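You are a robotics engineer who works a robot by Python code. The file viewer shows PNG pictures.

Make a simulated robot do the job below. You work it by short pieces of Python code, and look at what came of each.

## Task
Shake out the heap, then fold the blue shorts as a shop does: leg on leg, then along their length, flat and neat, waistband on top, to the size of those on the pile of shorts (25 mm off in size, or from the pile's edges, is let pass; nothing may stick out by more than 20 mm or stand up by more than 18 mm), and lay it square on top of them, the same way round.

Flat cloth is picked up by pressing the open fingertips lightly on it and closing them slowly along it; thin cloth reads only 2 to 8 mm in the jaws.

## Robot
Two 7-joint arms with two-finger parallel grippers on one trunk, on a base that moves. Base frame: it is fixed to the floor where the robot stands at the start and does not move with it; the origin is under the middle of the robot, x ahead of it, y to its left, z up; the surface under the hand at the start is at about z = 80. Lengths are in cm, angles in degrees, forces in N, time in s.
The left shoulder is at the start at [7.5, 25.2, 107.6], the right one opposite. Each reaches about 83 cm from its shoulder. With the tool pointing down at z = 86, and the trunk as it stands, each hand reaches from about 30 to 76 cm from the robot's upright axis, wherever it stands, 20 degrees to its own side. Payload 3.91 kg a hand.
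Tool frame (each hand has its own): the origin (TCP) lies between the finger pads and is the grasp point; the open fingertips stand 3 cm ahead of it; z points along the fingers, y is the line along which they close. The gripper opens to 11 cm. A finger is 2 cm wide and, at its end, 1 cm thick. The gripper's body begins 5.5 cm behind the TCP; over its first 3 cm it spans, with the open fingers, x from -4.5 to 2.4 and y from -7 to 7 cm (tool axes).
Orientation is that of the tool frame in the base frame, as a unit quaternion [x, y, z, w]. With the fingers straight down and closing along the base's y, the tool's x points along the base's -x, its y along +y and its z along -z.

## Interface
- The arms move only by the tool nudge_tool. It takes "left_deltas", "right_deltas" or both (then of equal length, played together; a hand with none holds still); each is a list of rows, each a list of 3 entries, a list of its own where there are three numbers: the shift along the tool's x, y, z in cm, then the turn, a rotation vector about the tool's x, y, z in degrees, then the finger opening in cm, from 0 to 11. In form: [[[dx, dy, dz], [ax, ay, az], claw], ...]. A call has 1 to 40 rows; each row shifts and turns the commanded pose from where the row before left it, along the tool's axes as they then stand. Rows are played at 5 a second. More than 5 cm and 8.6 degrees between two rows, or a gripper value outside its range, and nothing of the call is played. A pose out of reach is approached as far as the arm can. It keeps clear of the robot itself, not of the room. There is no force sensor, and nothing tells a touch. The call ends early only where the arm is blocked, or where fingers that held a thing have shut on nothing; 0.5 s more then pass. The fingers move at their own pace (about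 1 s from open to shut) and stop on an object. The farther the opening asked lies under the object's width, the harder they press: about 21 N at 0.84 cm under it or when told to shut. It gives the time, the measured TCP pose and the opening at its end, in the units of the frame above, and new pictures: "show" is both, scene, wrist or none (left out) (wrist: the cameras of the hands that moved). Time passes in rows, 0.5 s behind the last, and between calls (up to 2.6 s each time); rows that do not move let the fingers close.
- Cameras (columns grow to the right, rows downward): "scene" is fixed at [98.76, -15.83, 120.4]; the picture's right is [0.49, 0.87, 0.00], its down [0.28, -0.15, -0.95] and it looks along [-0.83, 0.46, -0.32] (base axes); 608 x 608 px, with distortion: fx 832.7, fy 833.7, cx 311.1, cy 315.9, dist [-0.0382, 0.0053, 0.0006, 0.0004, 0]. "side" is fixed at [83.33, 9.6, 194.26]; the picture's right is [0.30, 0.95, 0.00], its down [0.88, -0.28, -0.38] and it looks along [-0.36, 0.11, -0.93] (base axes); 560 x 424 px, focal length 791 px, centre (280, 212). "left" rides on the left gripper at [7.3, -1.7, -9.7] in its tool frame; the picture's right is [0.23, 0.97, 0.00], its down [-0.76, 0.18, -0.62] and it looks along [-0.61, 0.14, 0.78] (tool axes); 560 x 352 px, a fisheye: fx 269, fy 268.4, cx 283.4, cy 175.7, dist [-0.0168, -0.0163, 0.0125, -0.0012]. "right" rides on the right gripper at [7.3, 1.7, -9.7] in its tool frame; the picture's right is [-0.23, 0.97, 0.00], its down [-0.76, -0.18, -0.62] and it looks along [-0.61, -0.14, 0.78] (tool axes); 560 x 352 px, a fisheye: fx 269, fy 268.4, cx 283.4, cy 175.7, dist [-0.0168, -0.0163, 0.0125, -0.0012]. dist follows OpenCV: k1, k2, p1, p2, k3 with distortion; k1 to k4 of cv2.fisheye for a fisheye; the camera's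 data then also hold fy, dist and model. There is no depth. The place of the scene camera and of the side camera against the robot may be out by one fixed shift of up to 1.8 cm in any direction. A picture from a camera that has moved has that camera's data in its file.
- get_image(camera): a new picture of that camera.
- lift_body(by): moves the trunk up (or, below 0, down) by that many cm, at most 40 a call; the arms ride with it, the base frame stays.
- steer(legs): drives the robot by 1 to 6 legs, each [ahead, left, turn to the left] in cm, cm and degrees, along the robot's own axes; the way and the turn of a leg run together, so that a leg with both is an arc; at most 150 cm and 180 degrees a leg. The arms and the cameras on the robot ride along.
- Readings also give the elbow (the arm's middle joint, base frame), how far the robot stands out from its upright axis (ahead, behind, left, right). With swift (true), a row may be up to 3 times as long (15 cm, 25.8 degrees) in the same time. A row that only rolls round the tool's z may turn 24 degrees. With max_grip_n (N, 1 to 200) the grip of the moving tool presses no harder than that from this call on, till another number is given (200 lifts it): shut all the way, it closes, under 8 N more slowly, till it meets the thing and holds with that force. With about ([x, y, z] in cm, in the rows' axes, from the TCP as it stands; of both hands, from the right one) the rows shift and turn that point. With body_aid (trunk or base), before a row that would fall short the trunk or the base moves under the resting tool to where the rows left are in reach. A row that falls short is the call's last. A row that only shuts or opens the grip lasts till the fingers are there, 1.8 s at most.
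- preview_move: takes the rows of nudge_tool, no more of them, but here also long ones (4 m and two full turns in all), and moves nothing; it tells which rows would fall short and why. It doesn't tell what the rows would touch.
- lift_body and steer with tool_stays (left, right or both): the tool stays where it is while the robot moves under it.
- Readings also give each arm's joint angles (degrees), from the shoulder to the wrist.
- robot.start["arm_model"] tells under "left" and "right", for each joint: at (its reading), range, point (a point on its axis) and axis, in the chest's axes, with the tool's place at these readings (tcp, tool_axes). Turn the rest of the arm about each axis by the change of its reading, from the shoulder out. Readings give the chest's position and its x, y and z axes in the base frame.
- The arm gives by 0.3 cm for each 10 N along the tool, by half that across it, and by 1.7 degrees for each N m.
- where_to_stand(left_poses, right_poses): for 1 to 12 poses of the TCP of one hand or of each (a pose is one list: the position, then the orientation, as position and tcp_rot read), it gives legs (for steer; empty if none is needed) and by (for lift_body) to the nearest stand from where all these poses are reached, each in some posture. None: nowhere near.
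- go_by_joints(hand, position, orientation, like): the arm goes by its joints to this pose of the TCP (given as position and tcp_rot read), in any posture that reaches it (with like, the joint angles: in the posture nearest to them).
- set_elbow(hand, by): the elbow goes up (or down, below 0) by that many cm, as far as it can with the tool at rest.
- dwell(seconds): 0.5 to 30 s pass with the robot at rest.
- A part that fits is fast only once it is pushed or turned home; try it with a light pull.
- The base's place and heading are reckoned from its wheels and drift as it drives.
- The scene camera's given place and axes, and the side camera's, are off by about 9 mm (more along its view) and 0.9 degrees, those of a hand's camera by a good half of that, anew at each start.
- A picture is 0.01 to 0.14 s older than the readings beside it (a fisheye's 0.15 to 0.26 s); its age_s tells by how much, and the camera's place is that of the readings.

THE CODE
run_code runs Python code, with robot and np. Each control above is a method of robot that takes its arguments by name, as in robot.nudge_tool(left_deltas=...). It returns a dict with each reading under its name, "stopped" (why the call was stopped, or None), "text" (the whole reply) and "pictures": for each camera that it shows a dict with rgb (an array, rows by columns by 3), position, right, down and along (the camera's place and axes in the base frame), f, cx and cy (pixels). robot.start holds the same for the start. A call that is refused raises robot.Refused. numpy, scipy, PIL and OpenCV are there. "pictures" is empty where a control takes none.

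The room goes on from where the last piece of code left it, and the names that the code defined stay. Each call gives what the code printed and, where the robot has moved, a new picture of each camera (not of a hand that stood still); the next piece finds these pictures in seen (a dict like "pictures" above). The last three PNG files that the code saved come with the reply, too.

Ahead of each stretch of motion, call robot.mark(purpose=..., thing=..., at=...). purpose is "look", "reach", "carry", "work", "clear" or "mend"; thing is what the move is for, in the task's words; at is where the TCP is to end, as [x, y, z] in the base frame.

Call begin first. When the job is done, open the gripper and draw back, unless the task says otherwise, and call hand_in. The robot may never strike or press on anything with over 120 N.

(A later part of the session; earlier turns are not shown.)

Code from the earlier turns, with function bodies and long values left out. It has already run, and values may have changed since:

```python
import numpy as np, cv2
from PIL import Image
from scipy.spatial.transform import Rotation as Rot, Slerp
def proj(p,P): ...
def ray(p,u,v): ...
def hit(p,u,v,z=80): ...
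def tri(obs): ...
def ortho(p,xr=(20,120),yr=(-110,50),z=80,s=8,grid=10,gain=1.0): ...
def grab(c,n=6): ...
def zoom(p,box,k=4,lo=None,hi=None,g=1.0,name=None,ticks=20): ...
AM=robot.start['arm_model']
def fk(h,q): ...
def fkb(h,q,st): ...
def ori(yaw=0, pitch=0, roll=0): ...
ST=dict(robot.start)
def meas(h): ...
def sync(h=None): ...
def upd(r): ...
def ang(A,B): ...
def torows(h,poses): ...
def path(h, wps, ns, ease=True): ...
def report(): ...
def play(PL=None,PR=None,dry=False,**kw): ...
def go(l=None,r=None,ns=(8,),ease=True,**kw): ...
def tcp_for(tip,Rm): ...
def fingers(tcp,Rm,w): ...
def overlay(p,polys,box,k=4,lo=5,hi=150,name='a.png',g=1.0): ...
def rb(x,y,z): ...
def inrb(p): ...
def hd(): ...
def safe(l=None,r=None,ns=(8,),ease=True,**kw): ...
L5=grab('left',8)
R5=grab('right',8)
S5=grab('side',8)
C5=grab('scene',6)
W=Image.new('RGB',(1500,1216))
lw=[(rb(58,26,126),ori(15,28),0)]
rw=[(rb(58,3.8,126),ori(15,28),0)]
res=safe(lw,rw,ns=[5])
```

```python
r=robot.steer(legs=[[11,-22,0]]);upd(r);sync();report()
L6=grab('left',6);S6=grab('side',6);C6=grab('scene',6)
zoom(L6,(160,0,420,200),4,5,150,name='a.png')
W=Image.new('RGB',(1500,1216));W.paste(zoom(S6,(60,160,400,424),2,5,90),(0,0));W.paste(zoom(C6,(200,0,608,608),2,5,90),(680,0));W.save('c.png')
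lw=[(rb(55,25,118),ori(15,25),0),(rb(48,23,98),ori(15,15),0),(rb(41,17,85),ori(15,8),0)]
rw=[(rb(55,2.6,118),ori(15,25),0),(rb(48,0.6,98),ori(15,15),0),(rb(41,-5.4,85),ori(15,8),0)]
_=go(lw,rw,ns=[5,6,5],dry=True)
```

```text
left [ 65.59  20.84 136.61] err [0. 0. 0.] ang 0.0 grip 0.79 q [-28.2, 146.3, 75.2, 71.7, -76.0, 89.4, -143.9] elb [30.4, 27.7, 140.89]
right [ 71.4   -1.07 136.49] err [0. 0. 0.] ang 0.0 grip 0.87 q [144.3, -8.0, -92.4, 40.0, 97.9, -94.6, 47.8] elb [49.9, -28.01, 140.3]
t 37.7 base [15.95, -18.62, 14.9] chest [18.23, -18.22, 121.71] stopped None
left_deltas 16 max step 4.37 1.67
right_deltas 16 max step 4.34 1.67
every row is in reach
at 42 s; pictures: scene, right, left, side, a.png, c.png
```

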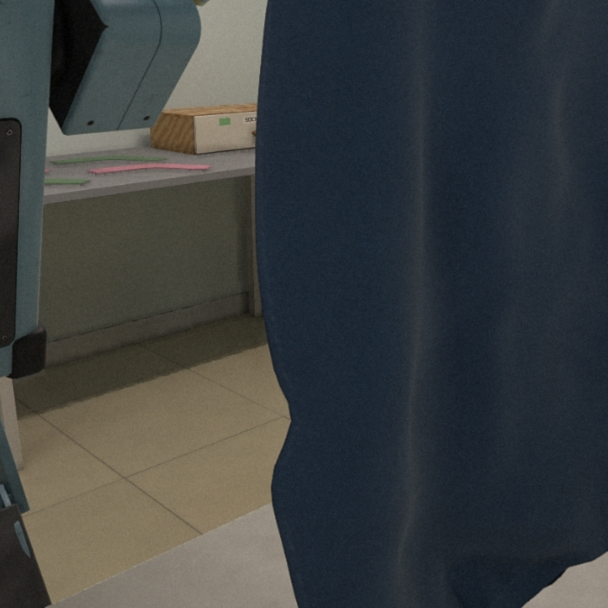

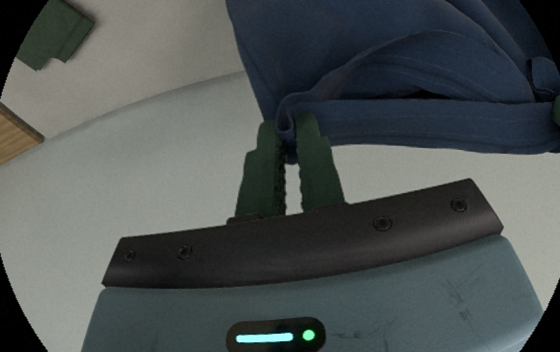

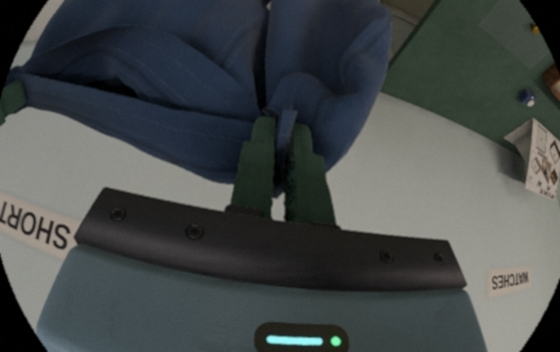

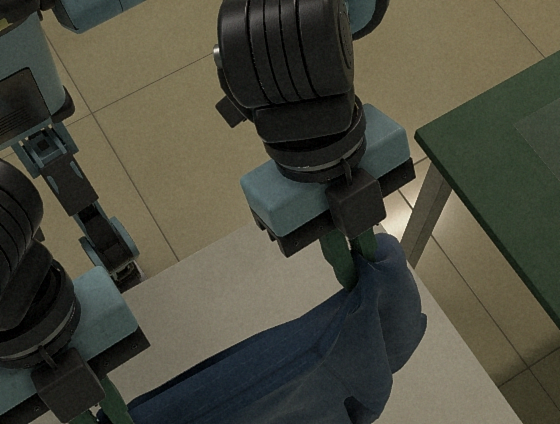

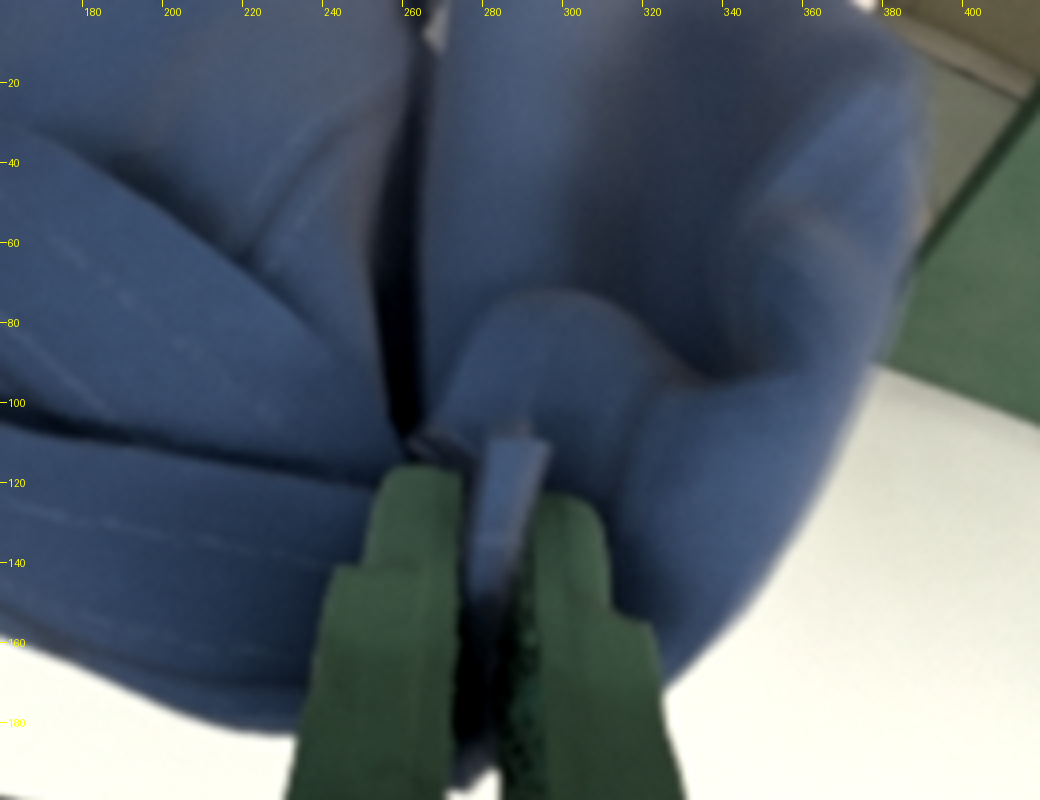

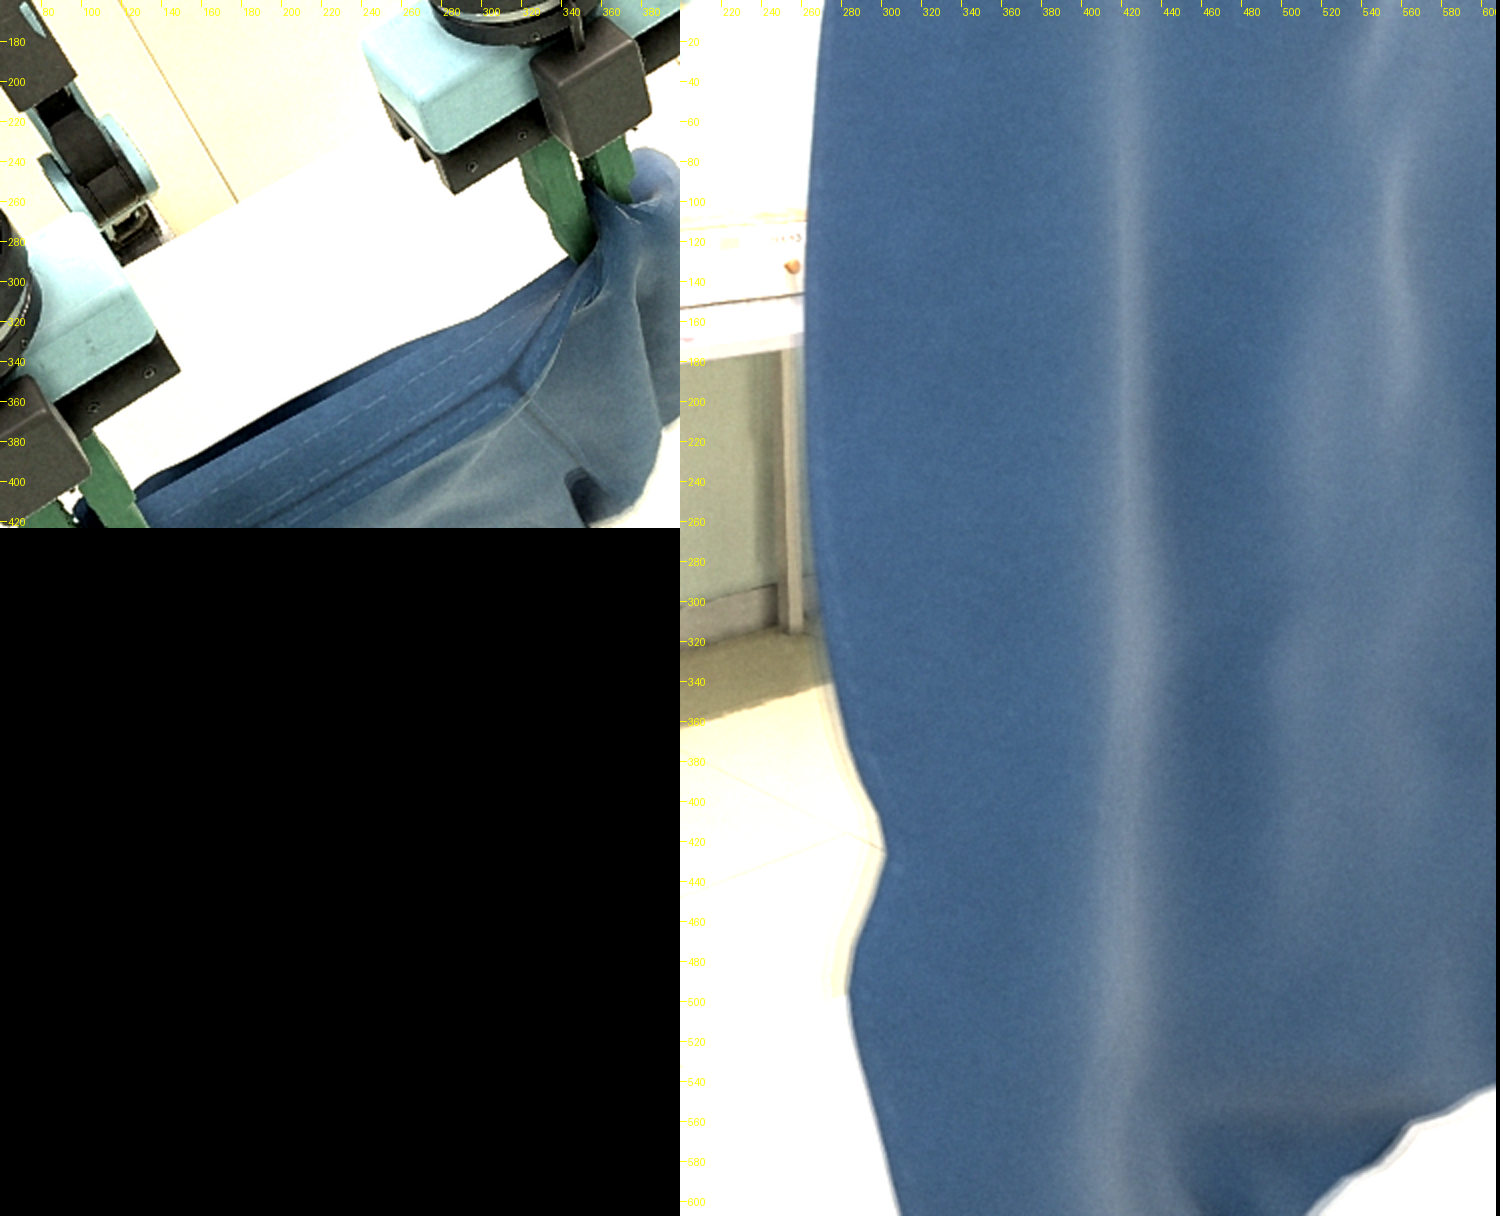

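```python
robot.mark(purpose='mend',thing='blue shorts: let the pleat go so that the true waistband corner hangs free',at=rb(44,42,128).round(1).tolist())
res=safe([(rb(57.5,25,135),None,4),(rb(55,29,137),None,6),(rb(44,42,128),ori(0,25),6)],None,ns=[2,2,6])
r=robot.dwell(seconds=1.5);upd(r)
L7=grab('left',4);S7=grab('side',6);C7=grab('scene',6);R7=grab('right',4)
zoom(C7,(200,0,608,608),2,5,90,name='a.png');zoom(S7,(0,200,340,424),3,5,90,name='b.png');zoom(R7,(180,0,460,200),4,5,130,name='c.png')
```

```text
left_deltas 10 max step 4.04 2.55
every row is in reach
left_deltas 10 max step 4.04 2.55
left [ 47.61  33.3  127.96] err [-0.06  0.02 -0.04] ang 0.1 grip 5.96 q [-20.5, 105.8, 72.6, 103.6, -75.3, 93.9, -164.1] elb [13.37, 38.9, 129.79]
right [ 71.42  -1.02 136.43] err [ 0.02  0.05 -0.06] ang 0.1 grip 0.85 q [144.2, -8.1, -92.2, 39.8, 97.7, -94.7, 47.7] elb [49.9, -28.01, 140.3]
t 44.3 base [15.96, -18.63, 14.9] chest [18.22, -18.19, 121.69] stopped None
at 47 s; pictures: scene, left, side, a.png, b.png, c.png
```

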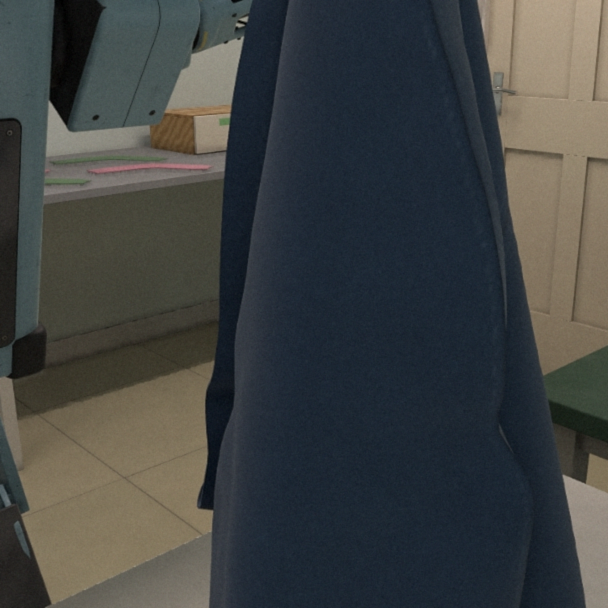

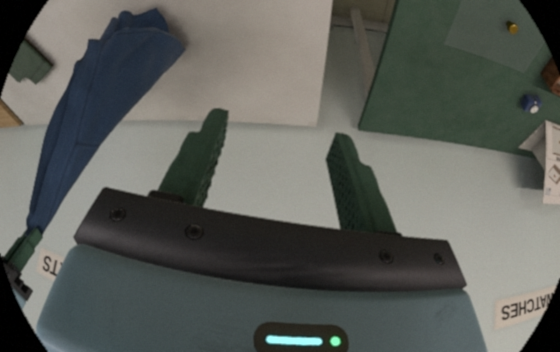

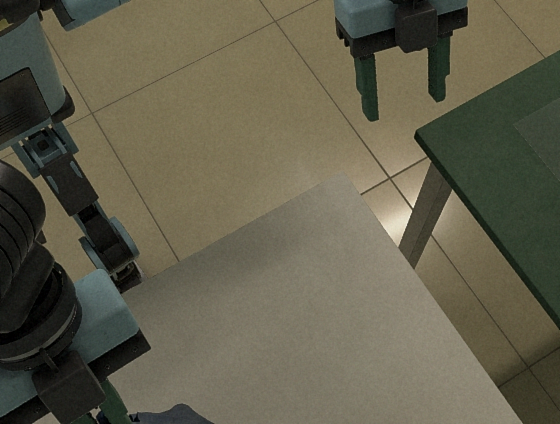

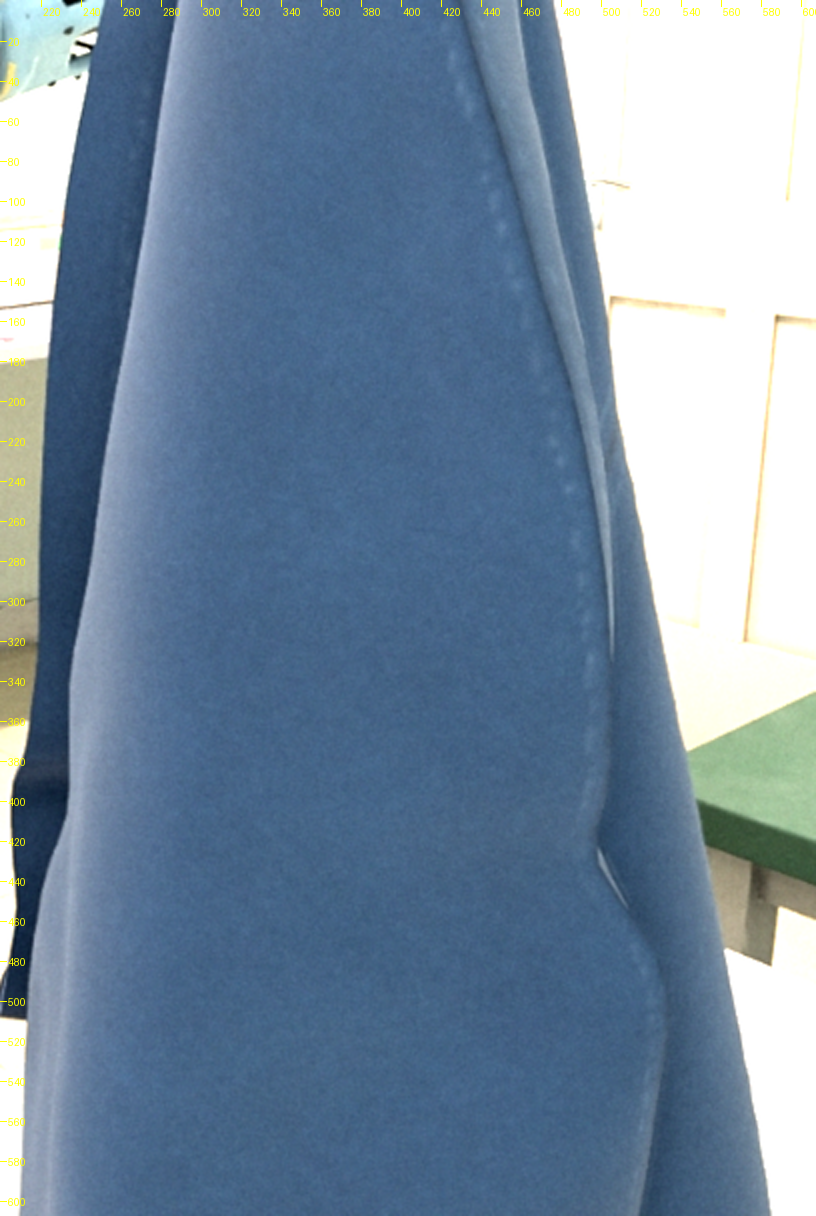

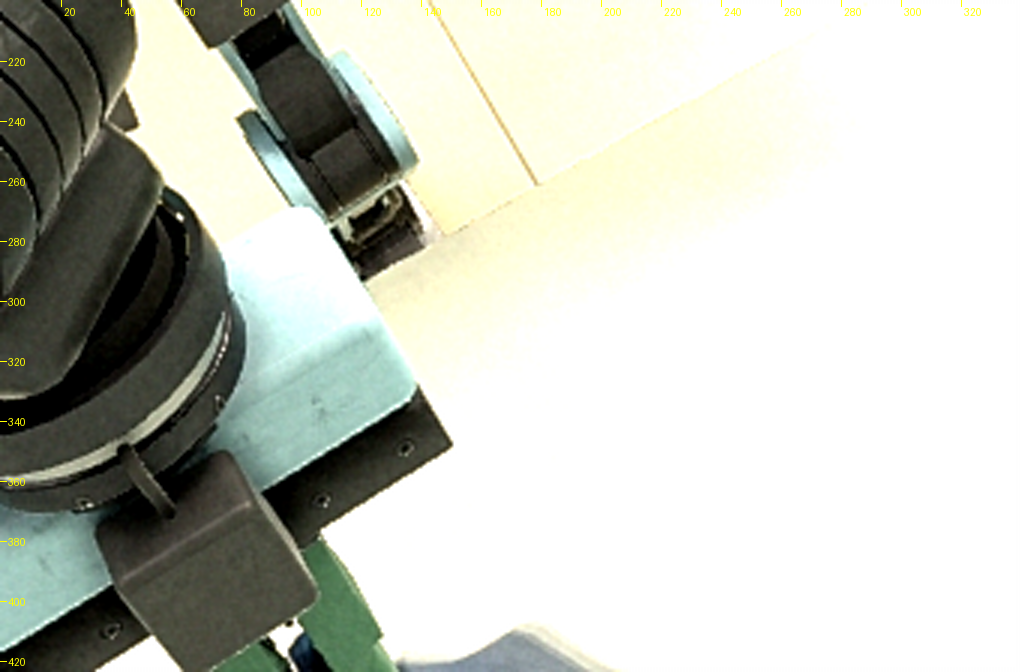

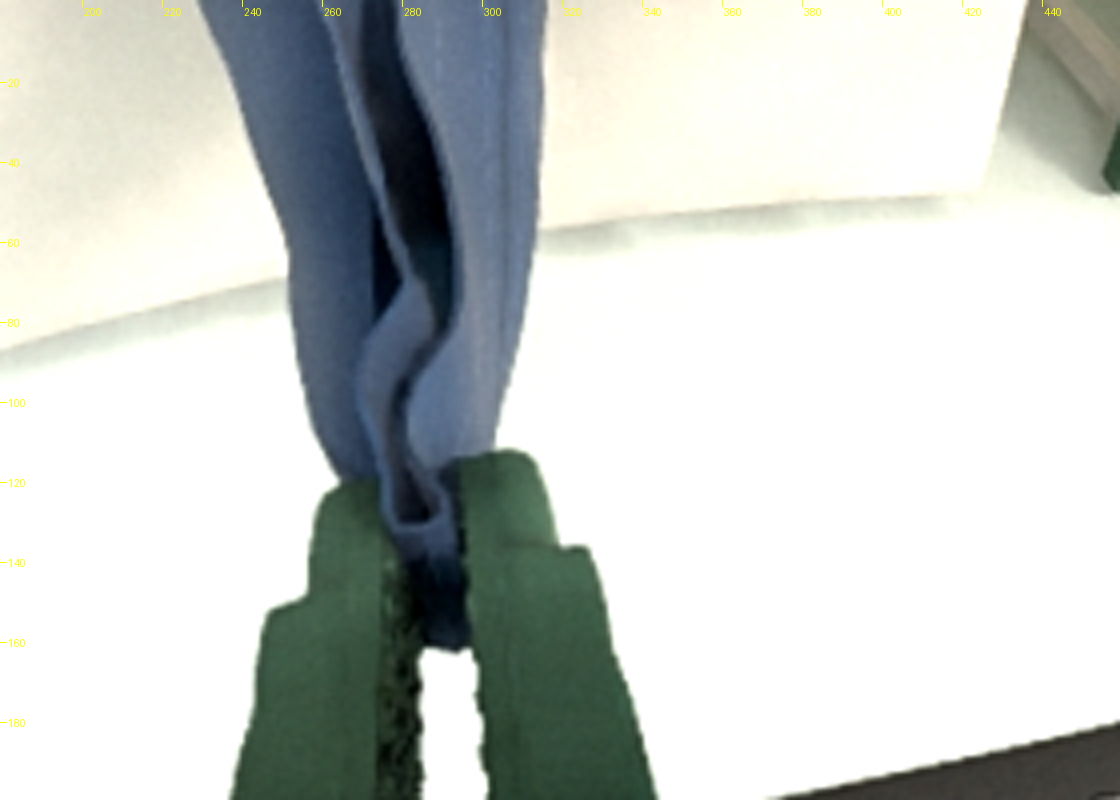

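```python
L7=grab('left',8);C7=grab('scene',4)
zoom(L7,(20,0,200,180),6,5,120,name='a.png',ticks=10)
zoom(C7,(170,380,290,560),5,5,90,name='b.png',ticks=10)
from scipy.optimize import least_squares
def ik(h,p,Rm,q0,st=None,w=0.02):
    st=st or ST;rg=np.array(AM[h]['range'])
    def f(q):
        pp,RR_,_=fkb(h,q,st);return np.r_[pp-p,30*Rot.from_matrix(Rm.T@RR_).as_rotvec(),w*0.1*(q-q0)]
    s_=least_squares(f,np.clip(q0,rg[:,0]+1,rg[:,1]-1),bounds=(rg[:,0],rg[:,1]));e=f(s_.x)
    return s_.x.round(1),round(float(np.linalg.norm(e[:6])),2),fkb(h,s_.x,st)[2][3].round(1)
for q0 in ([130,40,-90,100,70,-90,60],[130,40,-90,100,-110,90,-120]):
    print(ik('left',*meas('left'),np.array(q0,float)))
```

```text
(array([ 136. ,   74.5,  -79.3,  103.6,  100. , -100.5,   17.5]), 0.0, array([ 15.4,  39.5, 127.1]))
(array([ 136. ,   74.6,  -79.3,  103.6,  -80. ,  100.5, -162.5]), 0.0, array([ 15.4,  39.5, 127.1]))
at 47 s; pictures: a.png, b.png
```

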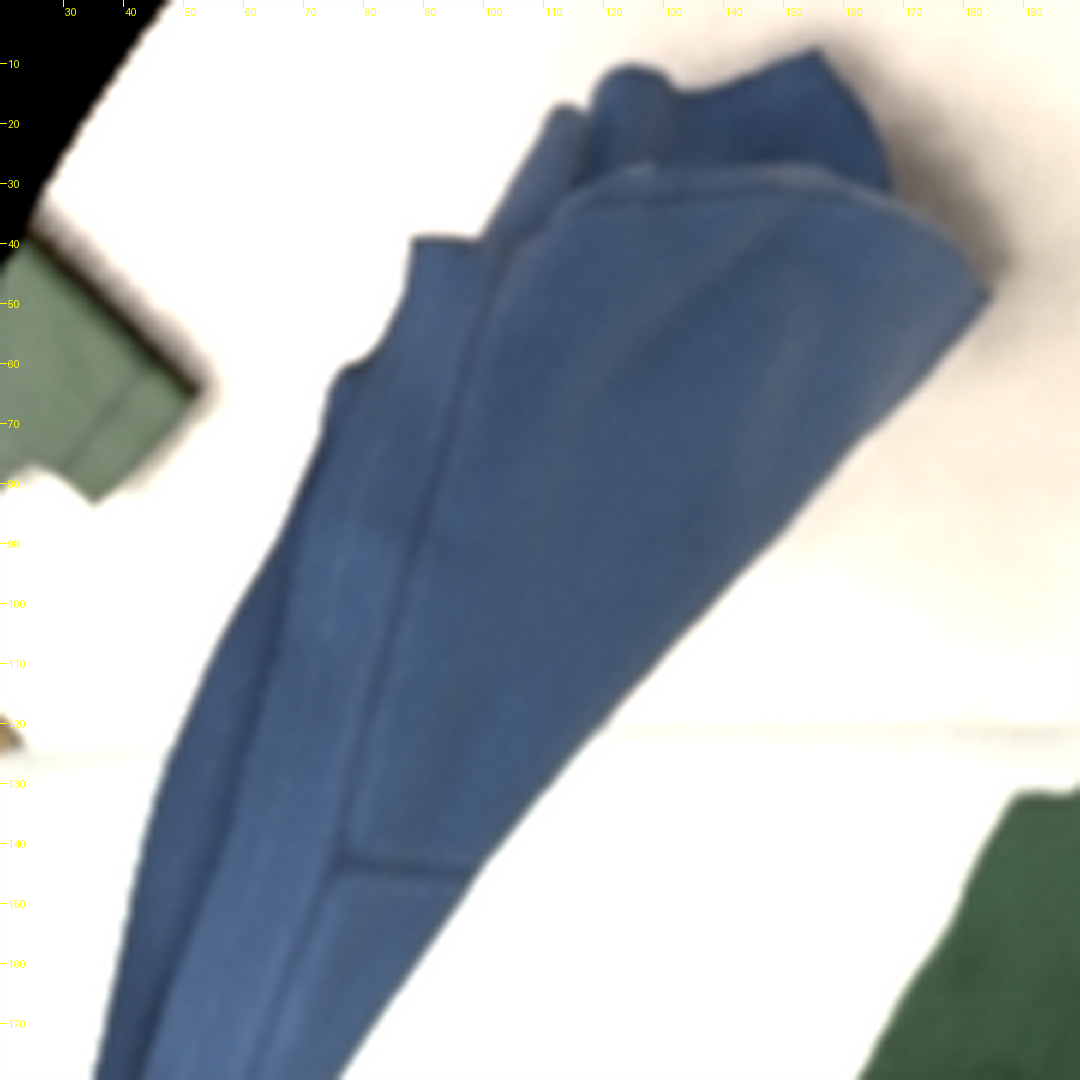

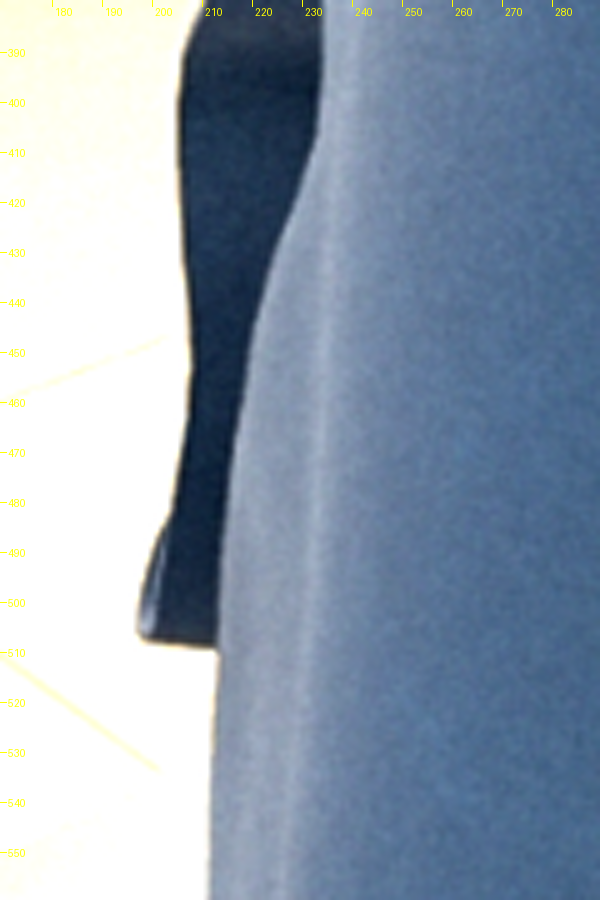

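```python
K,e=tri([(L7,88,39),(C7,197.5,507.5)]);print(K,e,inrb(K))
print(tri([(L7,76,61.5),(C7,206,392)]))
print('right tip',meas('right')[0]+3*meas('right')[1][:,2], inrb(meas('right')[0]+3*meas('right')[1][:,2]))
for uv in[(102,41),(115,32),(155,27),(184,49)]:
    print(uv,[inrb(hit(L7,*uv,z)).round(1) for z in (K[2],K[2]-2,K[2]-5)])
print(inrb(L7['position']))
```

```text
[64.64 -3.46 98.56] [0.28 0.28] [50.94389201  2.14270075 98.56      ]
(array([ 64.97,  -2.61, 104.59]), array([0.01, 0.01]))
right tip [ 72.77055315  -0.67760059 133.76700061] [ 59.51651022   2.74091315 133.76700061]
(102, 41) [array([52.2,  5.1, 98.6]), array([53.3,  2.9, 96.6]), array([54.9, -0.3, 93.6])]
(115, 32) [array([51.1,  9.2, 98.6]), array([52.1,  7.3, 96.6]), array([53.6,  4.4, 93.6])]
(155, 27) [array([52. , 17.8, 98.6]), array([53. , 16.3, 96.6]), array([54.6, 14.1, 93.6])]
(184, 49) [array([57.4, 21.6, 98.6]), array([58.8, 20.3, 96.6]), array([60.9, 18.5, 93.6])]
[ 33.17554393  43.12966827 133.69      ]
at 47 s; pictures: none, as the robot has not moved
```

```python
def linedir(p1,a1,b1,p2,a2,b2):
    n1=np.cross(ray(p1,*a1),ray(p1,*b1));n2=np.cross(ray(p2,*a2),ray(p2,*b2));d=np.cross(n1,n2);return d/np.linalg.norm(d)
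for dv in (-1,0,1):
    d=linedir(L7,(88,39),(100,39+dv*.5),C7,(197.5,507.5),(213,509+dv));print(d.round(2),np.degrees(np.arctan2(d[1],d[0])))
for yaw in(15,30,45,60):
    Rg=ori(yaw,80);tcp=K+[0,0,2]+0.5*Rg[:,2]
    print(yaw,[ik('left',tcp-dd*Rg[:,2],Rg,np.array([100,30,-90,100,70,-40,60.])) for dd in(0,12)])
```

```text
[ 0.15  0.96 -0.24] 80.88323343879365
[ 0.22  0.94 -0.27] 76.60134322905122
[ 0.29  0.91 -0.29] 72.16456798095199
15 [(array([  89.8,   17.5, -103.5,  112.8,  -12. ,  -97.7,  101.6]), 0.0, array([ 41.5,  21.5, 110.3])), (array([  72.7,   15.5,  -95.7,  130.8,  -29.6, -115. ,   82.8]), 0.0, array([ 37.9,  19.3, 101.9]))]
30 [(array([  96.2,    7.5, -109.3,  105.1,    1.3, -112.5,  112.7]), 0.0, array([ 44.6,  16.4, 113.3])), (array([ 126.7,  -20.7, -129.4,  117. ,   51.2, -115. ,  157.4]), 0.0, array([ 45.5,   0.7, 129. ]))]
45 [(array([ 111.9,   -7.6, -125. ,   94.7,   36.2, -115. ,  137.3]), 0.0, array([ 47. ,   8.4, 121.6])), (array([ 125. ,  -23. , -126.2,  102.5,   61.8, -115. ,  153.5]), 1.99, array([ 45.4,  -0.7, 128.1]))]
60 [(array([ 115.1,  -16.8, -130.5,   82.1,   56.6, -115. ,  144. ]), 0.0, array([ 46.8,   3.2, 123.1])), (array([ 122.9,  -23. , -124.8,   89.7,   68.6, -115. ,  150. ]), 5.25, array([ 45.7,  -0.7, 127.1]))]
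at 47 s; pictures: none, as the robot has not moved
```

```python
def pose7(p,Rm): return [float(x) for x in p]+[float(x) for x in Rot.from_matrix(Rm).as_quat()]
def gpose(yaw,pitch,zc=-0.3):
    Rg=ori(yaw,pitch);return K-Rg@np.array([2.0,-0.8,zc]),Rg
for yaw,pitch in[(30,75),(25,75),(20,75),(30,60),(25,60),(35,50)]:
    g,Rg=gpose(yaw,pitch)
    t=robot.where_to_stand(left_poses=[pose7(g,Rg),pose7(g-7*Rg[:,2],Rg)])['text'].replace('\n',' ')
    print(yaw,pitch,g.round(1),t,[ik('left',g-dd*Rg[:,2],Rg,np.array([110,10,-110,110,30,-100,110.]))[:2] for dd in(0,7)])
```

```text
30 75 [ 64.9  -2.4 100.4] legs: [] by: 0.0 [(array([ 105.7,    6.4, -116.1,  107.2,   16.3, -108.6,  122.7]), 0.0), (array([ 116.3,   -3.8, -122.5,  115.7,   33.4, -115. ,  138.8]), 0.0)]
25 75 [ 65.   -2.4 100.4] legs: [] by: 0.0 [(array([ 106.6,    8.5, -117.3,  109.9,   13.4, -104.6,  121.7]), 0.0), (array([ 112.4,    1.7, -120.2,  119.6,   23.4, -115. ,  131.7]), 0.0)]
20 75 [ 65.1  -2.4 100.4] legs: [] by: 0.0 [(array([ 107.4,   10.7, -118.4,  112.2,   10.3, -100.3,  120.7]), 0.0), (array([ 107.7,    7.7, -117.2,  123. ,   13.1, -113.4,  123.1]), 0.0)]
30 60 [ 65.3  -2.1 100.1] legs: [] by: 0.0 [(array([ 106.2,   10.6, -108.4,  107.5,   28.7, -100.5,  117.1]), 0.0), (array([ 107.7,    7.6, -104.3,  116.6,   33.4, -112. ,  120.5]), 0.0)]
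25 60 [ 65.4  -2.2 100.1] legs: [] by: 0.0 [(array([ 107. ,   12.5, -109.5,  109.8,   26.7,  -96.3,  115.2]), 0.0), (array([ 108.8,   10.3, -105.6,  120. ,   31.4, -108. ,  118.5]), 0.0)]
35 50 [65.4 -1.9 99.9] legs: [] by: 0.0 [(array([ 105.3,   11.1, -102.7,  103.8,   39. ,  -99.6,  115. ]), 0.0), (array([ 107.8,    8.3,  -97.8,  111.6,   44.4, -109.9,  118.6]), 0.0)]
at 47 s; pictures: scene, side
```

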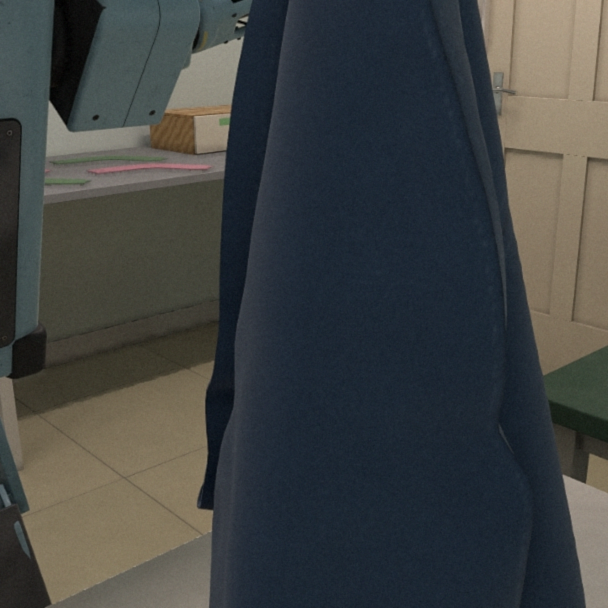

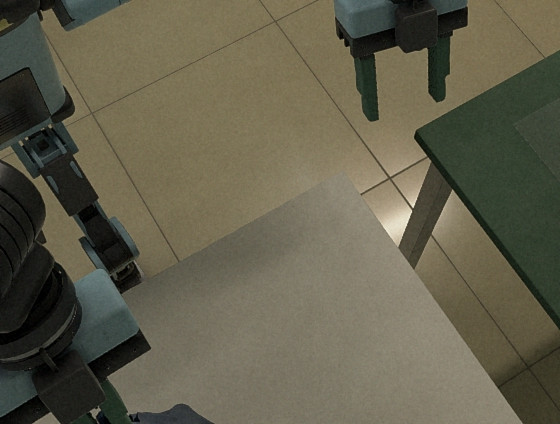

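```python
g,Rg=gpose(30,62);g=g+[0,0,.3]
mid=rb(39,22,110);Rm_=ori(5,55)
qm,e,el=ik('left',mid,Rm_,np.array([115,35,-100,120,40,-90,100.]));print(qm,e,el)
robot.mark(purpose='reach',thing='free waistband corner of the hanging blue shorts',at=g.round(1).tolist())
try:
    r=robot.go_by_joints(hand='left',position=mid.tolist(),orientation=Rot.from_matrix(Rm_).as_quat().tolist(),like=qm.tolist());upd(r);sync('left');report()
    res=safe([(g-8*Rg[:,2],Rg,6)],None,ns=[7])
    L8=grab('left',6);C8=grab('scene',4)
    overlay(L8,fingers(g,Rg,6),(140,0,420,220),4,hi=120)
except robot.Refused as ex: print(ex)
```

```text
[114.5  66.2 -94.4 144.   44.3 -71.2  76.4] 5.73 [ 21.7  39.  122.7]
it found no way there; nothing moved
at 47 s; pictures: scene, side
```

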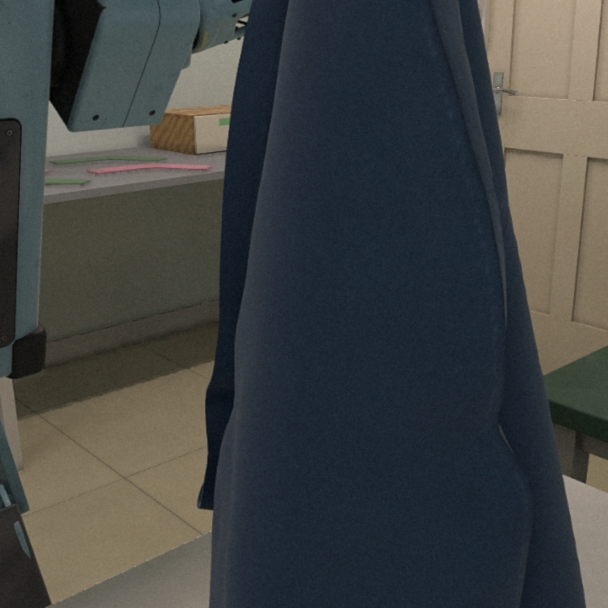

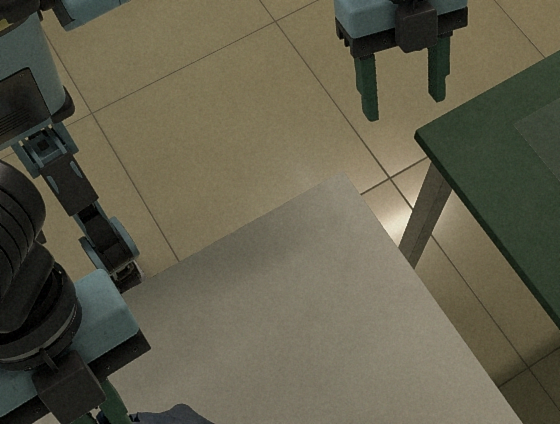

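```python
q0=np.array(ST['left_joint angles']);p0=meas('left')[0]
def jcheck(q1):
    pts=np.array([fkb('left',q0+(q1-q0)*t,ST)[0] for t in np.linspace(0,1,21)]);p1=pts[-1]
    d=p1-p0;tt=np.clip((pts-p0)@d/(d@d),0,1);dev=np.linalg.norm(pts-p0-tt[:,None]*d,axis=1)
    return round(dev.max(),1),np.array([inrb(p) for p in pts[::4]]).round(0).tolist()
for (x,y,z,yaw,pit) in [(46,30,112,-5,45),(48,32,118,-10,50),(46,25,110,-10,45),(46,20,108,0,45),(50,35,125,-15,60)]:
    qm,e,el=ik('left',rb(x,y,z),ori(yaw,pit),np.array([120,50,-95,120,60,-80,70.]));print((x,y,z,yaw,pit),qm,e,jcheck(qm))
```

```text
(46, 30, 112, -5, 45) [119.9  80.3 -93.7 133.3  69.6 -57.8  40.5] 0.0 (np.float64(13.2), [[44.0, 42.0, 128.0], [43.0, 34.0, 130.0], [44.0, 32.0, 136.0], [48.0, 34.0, 136.0], [52.0, 34.0, 126.0], [46.0, 30.0, 112.0]])
(48, 32, 118, -10, 50) [123.1  81.6 -88.4 126.   82.4 -55.5  25. ] 0.0 (np.float64(15.3), [[44.0, 42.0, 128.0], [43.0, 34.0, 132.0], [43.0, 33.0, 140.0], [48.0, 38.0, 141.0], [52.0, 37.0, 132.0], [48.0, 32.0, 118.0]])
(46, 25, 110, -10, 45) [117.4  73.7 -95.5 134.9  64.1 -55.9  45.7] 0.0 (np.float64(12.4), [[44.0, 42.0, 128.0], [43.0, 35.0, 129.0], [44.0, 32.0, 134.0], [49.0, 32.0, 134.0], [52.0, 28.0, 124.0], [46.0, 25.0, 110.0]])
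(46, 20, 108, 0, 45) [114.3  60.8 -96.3 137.6  49.5 -68.4  71.2] 0.0 (np.float64(12.6), [[44.0, 42.0, 128.0], [44.0, 36.0, 128.0], [46.0, 32.0, 132.0], [50.0, 29.0, 131.0], [53.0, 22.0, 121.0], [46.0, 20.0, 108.0]])
(50, 35, 125, -15, 60) [124.5  83.1 -83.  116.7  95.9 -50.3   7.6] 0.0 (np.float64(18.3), [[44.0, 42.0, 128.0], [42.0, 34.0, 133.0], [43.0, 35.0, 143.0], [47.0, 42.0, 146.0], [52.0, 42.0, 137.0], [50.0, 35.0, 125.0]])
at 47 s; pictures: none, as the robot has not moved
```

```python
mid=rb(46,25,110);Rm_=ori(-10,45)
qm,e,el=ik('left',mid,Rm_,np.array([120,50,-95,120,60,-80,70.]))
robot.mark(purpose='reach',thing='free waistband corner of the hanging blue shorts',at=g.round(1).tolist())
try:
    r=robot.go_by_joints(hand='left',position=mid.tolist(),orientation=Rot.from_matrix(Rm_).as_quat().tolist(),like=qm.tolist());upd(r);sync('left');report()
    res=safe([(rb(44.5,12,107),ori(10,52),6),(g-8*Rg[:,2],Rg,6)],None,ns=[4,4])
    L8=grab('left',6);C8=grab('scene',4)
    overlay(L8,fingers(g,Rg,6),(140,0,420,220),4,hi=120)
except robot.Refused as ex: print(ex)
```

```text
left [ 54.06  17.38 109.97] err [0. 0. 0.] ang 0.0 grip 5.96 q [111.7, 73.6, -90.0, 134.5, 63.9, -57.1, 44.8] elb [17.4, 39.79, 122.22]
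right [ 71.47  -0.99 136.35] err [ 0.07  0.08 -0.14] ang 0.3 grip 0.85 q [143.6, -8.0, -92.2, 40.0, 97.5, -94.5, 47.8] elb [50.01, -28.01, 140.28]
t 53.6 base [15.96, -18.63, 14.9] chest [18.16, -18.22, 121.89] stopped None
left_deltas 8 max step 3.91 5.58
every row is in reach
left_deltas 8 max step 3.91 5.58
left [ 59.14  -5.66 104.3 ] err [-0.03  0.04  0.06] ang 0.4 grip 5.96 q [108.3, 6.1, -104.9, 118.2, 32.7, -115.1, 122.1] elb [45.71, 15.8, 120.51]
right [ 71.43  -0.93 136.43] err [ 0.03  0.14 -0.06] ang 0.2 grip 0.85 q [144.3, -8.1, -92.0, 39.8, 97.5, -94.8, 47.7] elb [49.91, -27.98, 140.2]
t 55.9 base [15.96, -18.62, 14.9] chest [18.24, -18.12, 121.65] stopped None
at 57 s; pictures: scene, left, side, a.png
```

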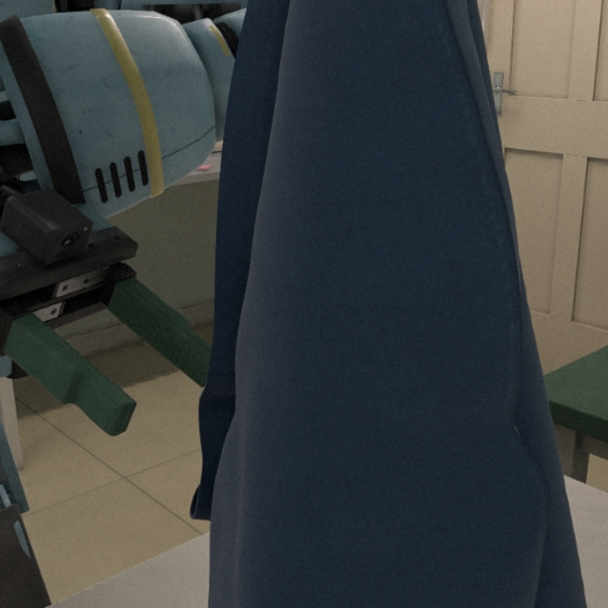

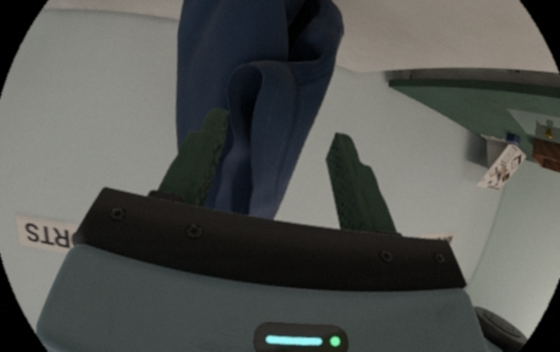

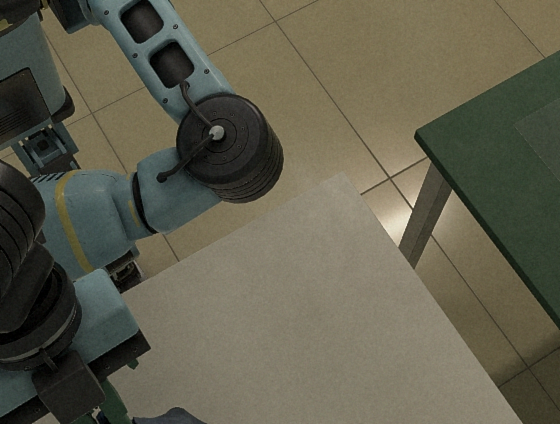

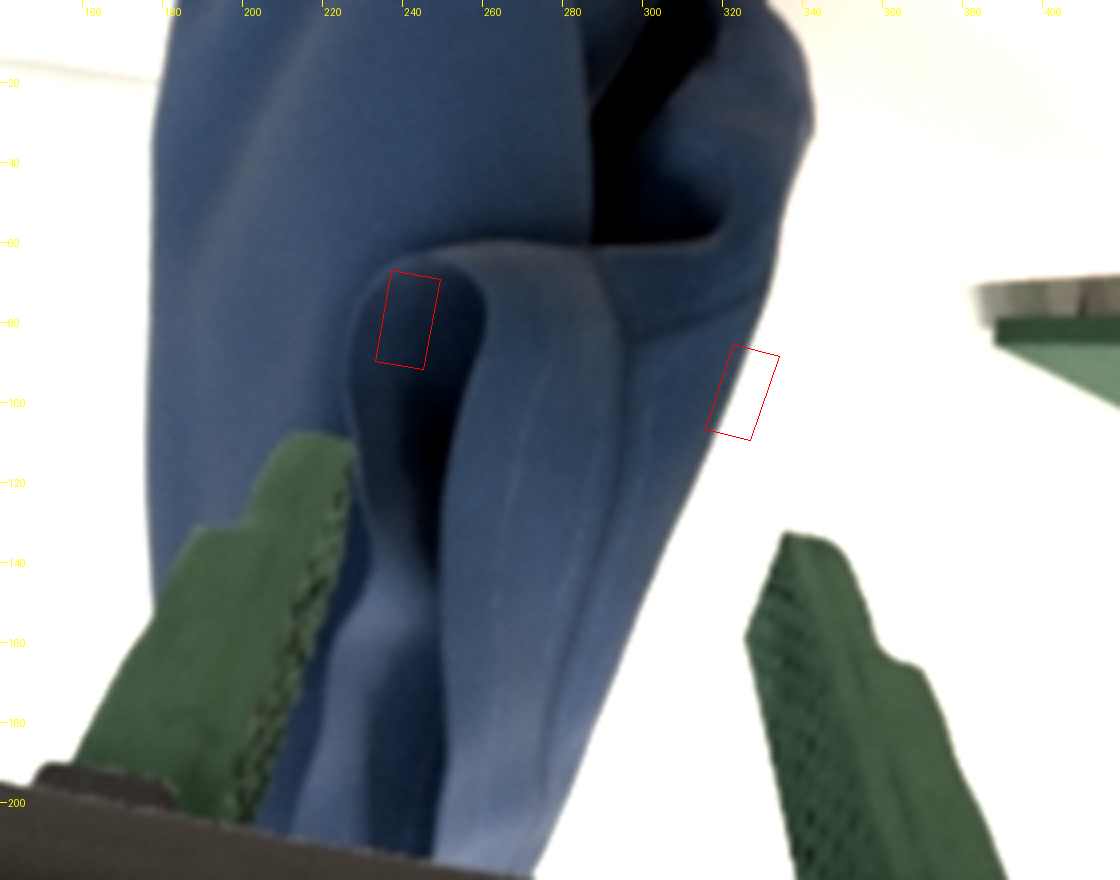

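```python
L8=grab('left',4);C8=grab('scene',4)
zoom(C8,(160,380,260,560),5,5,90,name='b.png',ticks=10)
zoom(L8,(200,30,350,200),5,5,110,name='a.png',ticks=10)
pL,RLm=meas('left')
for a,b in[((247,65),(194,519)),((260,80),(191,512)),((227,90),(198,500))]:
    X,e=tri([(L8,*a),(C8,*b)]);print(X,e,'tool',(RLm.T@(X-pL)).round(1))
```

```text
[66.68 -4.5  98.7 ] [0.54 0.54] tool [ 1.7 -2.8  8.9]
[66.08 -4.03 99.22] [0.07 0.07] tool [ 1.3 -2.1  8.4]
[ 68.36  -4.87 100.66] [0.57 0.57] tool [-0.7 -3.9  9.1]
at 57 s; pictures: b.png, a.png
```

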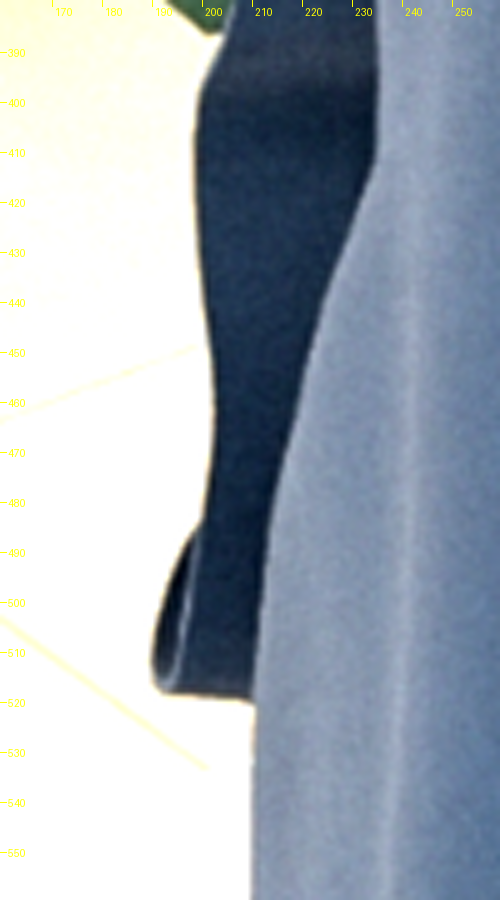

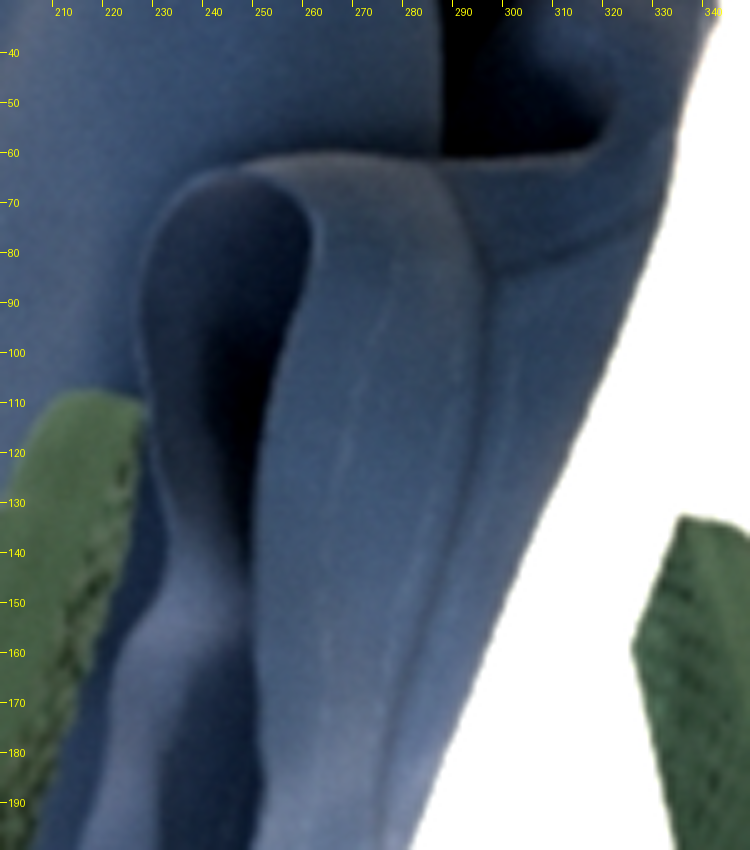

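```python
for vs in(420,460,500,540):
    us={420:230,460:216,500:211,540:209.5}[vs]
    best=min([(tri([(L8,177.5,v),(C8,us,vs)])[1][0],v) for v in range(40,150,2)])
    X,e=tri([(L8,177.5,best[1]),(C8,us,vs)]);print(X,e,'tool',(RLm.T@(X-pL)).round(1))
Xn=np.array([66.08,-4.03,99.22])
for uv in[(296,84),(285,62)]:
    d=ray(L8,*uv);o=L8['position']
    for t in np.arange(17,24,1.):
        X=o+t*d;print(uv,t,round(np.linalg.norm(X-Xn),1),(RLm.T@(X-pL)).round(1))
```

```text
[ 74.84  -6.03 106.93] [1.08 1.08] tool [-8.5 -8.2 10.7]
[ 74.87  -6.38 106.28] [0.36 0.36] tool [-7.9 -8.5 10.8]
[ 75.16  -6.61 105.27] [0.04 0.04] tool [-7.1 -8.8 11.4]
[ 75.4   -6.81 103.92] [0.01 0.01] tool [-5.9 -9.1 12.1]
(296, 84) 17.0 3.2 [2.2 0.2 6.3]
(296, 84) 18.0 2.7 [1.9 0.4 7.3]
(296, 84) 19.0 2.6 [1.6 0.5 8.2]
(296, 84) 20.0 2.8 [1.3 0.6 9.2]
(296, 84) 21.0 3.3 [ 1.   0.7 10.1]
(296, 84) 22.0 4.0 [ 0.7  0.8 11.1]
(296, 84) 23.0 4.8 [ 0.4  0.9 12. ]
(285, 62) 17.0 2.9 [ 3.4 -0.7  6.7]
(285, 62) 18.0 2.4 [ 3.1 -0.7  7.7]
(285, 62) 19.0 2.1 [ 2.9 -0.6  8.7]
(285, 62) 20.0 2.4 [ 2.6 -0.5  9.7]
(285, 62) 21.0 2.9 [ 2.4 -0.5 10.6]
(285, 62) 22.0 3.7 [ 2.2 -0.4 11.6]
(285, 62) 23.0 4.5 [ 1.9 -0.4 12.6]
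at 57 s; pictures: none, as the robot has not moved
```

```python
g=pL+RLm@np.array([0.0,-2.1,8.8])
robot.mark(purpose='reach',thing='free waistband corner of the hanging blue shorts',at=g.round(1).tolist())
res=safe([(pL+RLm@np.array([0,-2.0,4.0]),Rg,6.6),(g,Rg,6.6)],None,ns=[2,3])
L9=grab('left',3);zoom(L9,(160,20,420,220),4,5,110,name='a.png')
```

```text
left_deltas 5 max step 2.38 0.0
every row is in reach
left_deltas 5 max step 2.38 0.0
left [ 66.93  -3.55 100.22] err [-0.01  0.02  0.  ] ang 0.2 grip 6.55 q [108.4, 6.3, -111.4, 102.9, 29.7, -98.6, 119.2] elb [45.7, 16.02, 120.29]
right [ 71.41  -0.99 136.43] err [ 0.01  0.08 -0.06] ang 0.2 grip 0.85 q [144.2, -8.1, -92.0, 39.8, 97.5, -94.8, 47.7] elb [49.91, -27.98, 140.2]
t 58.1 base [15.96, -18.63, 14.9] chest [18.22, -18.2, 121.69] stopped None
at 59 s; pictures: scene, left, side, a.png
```

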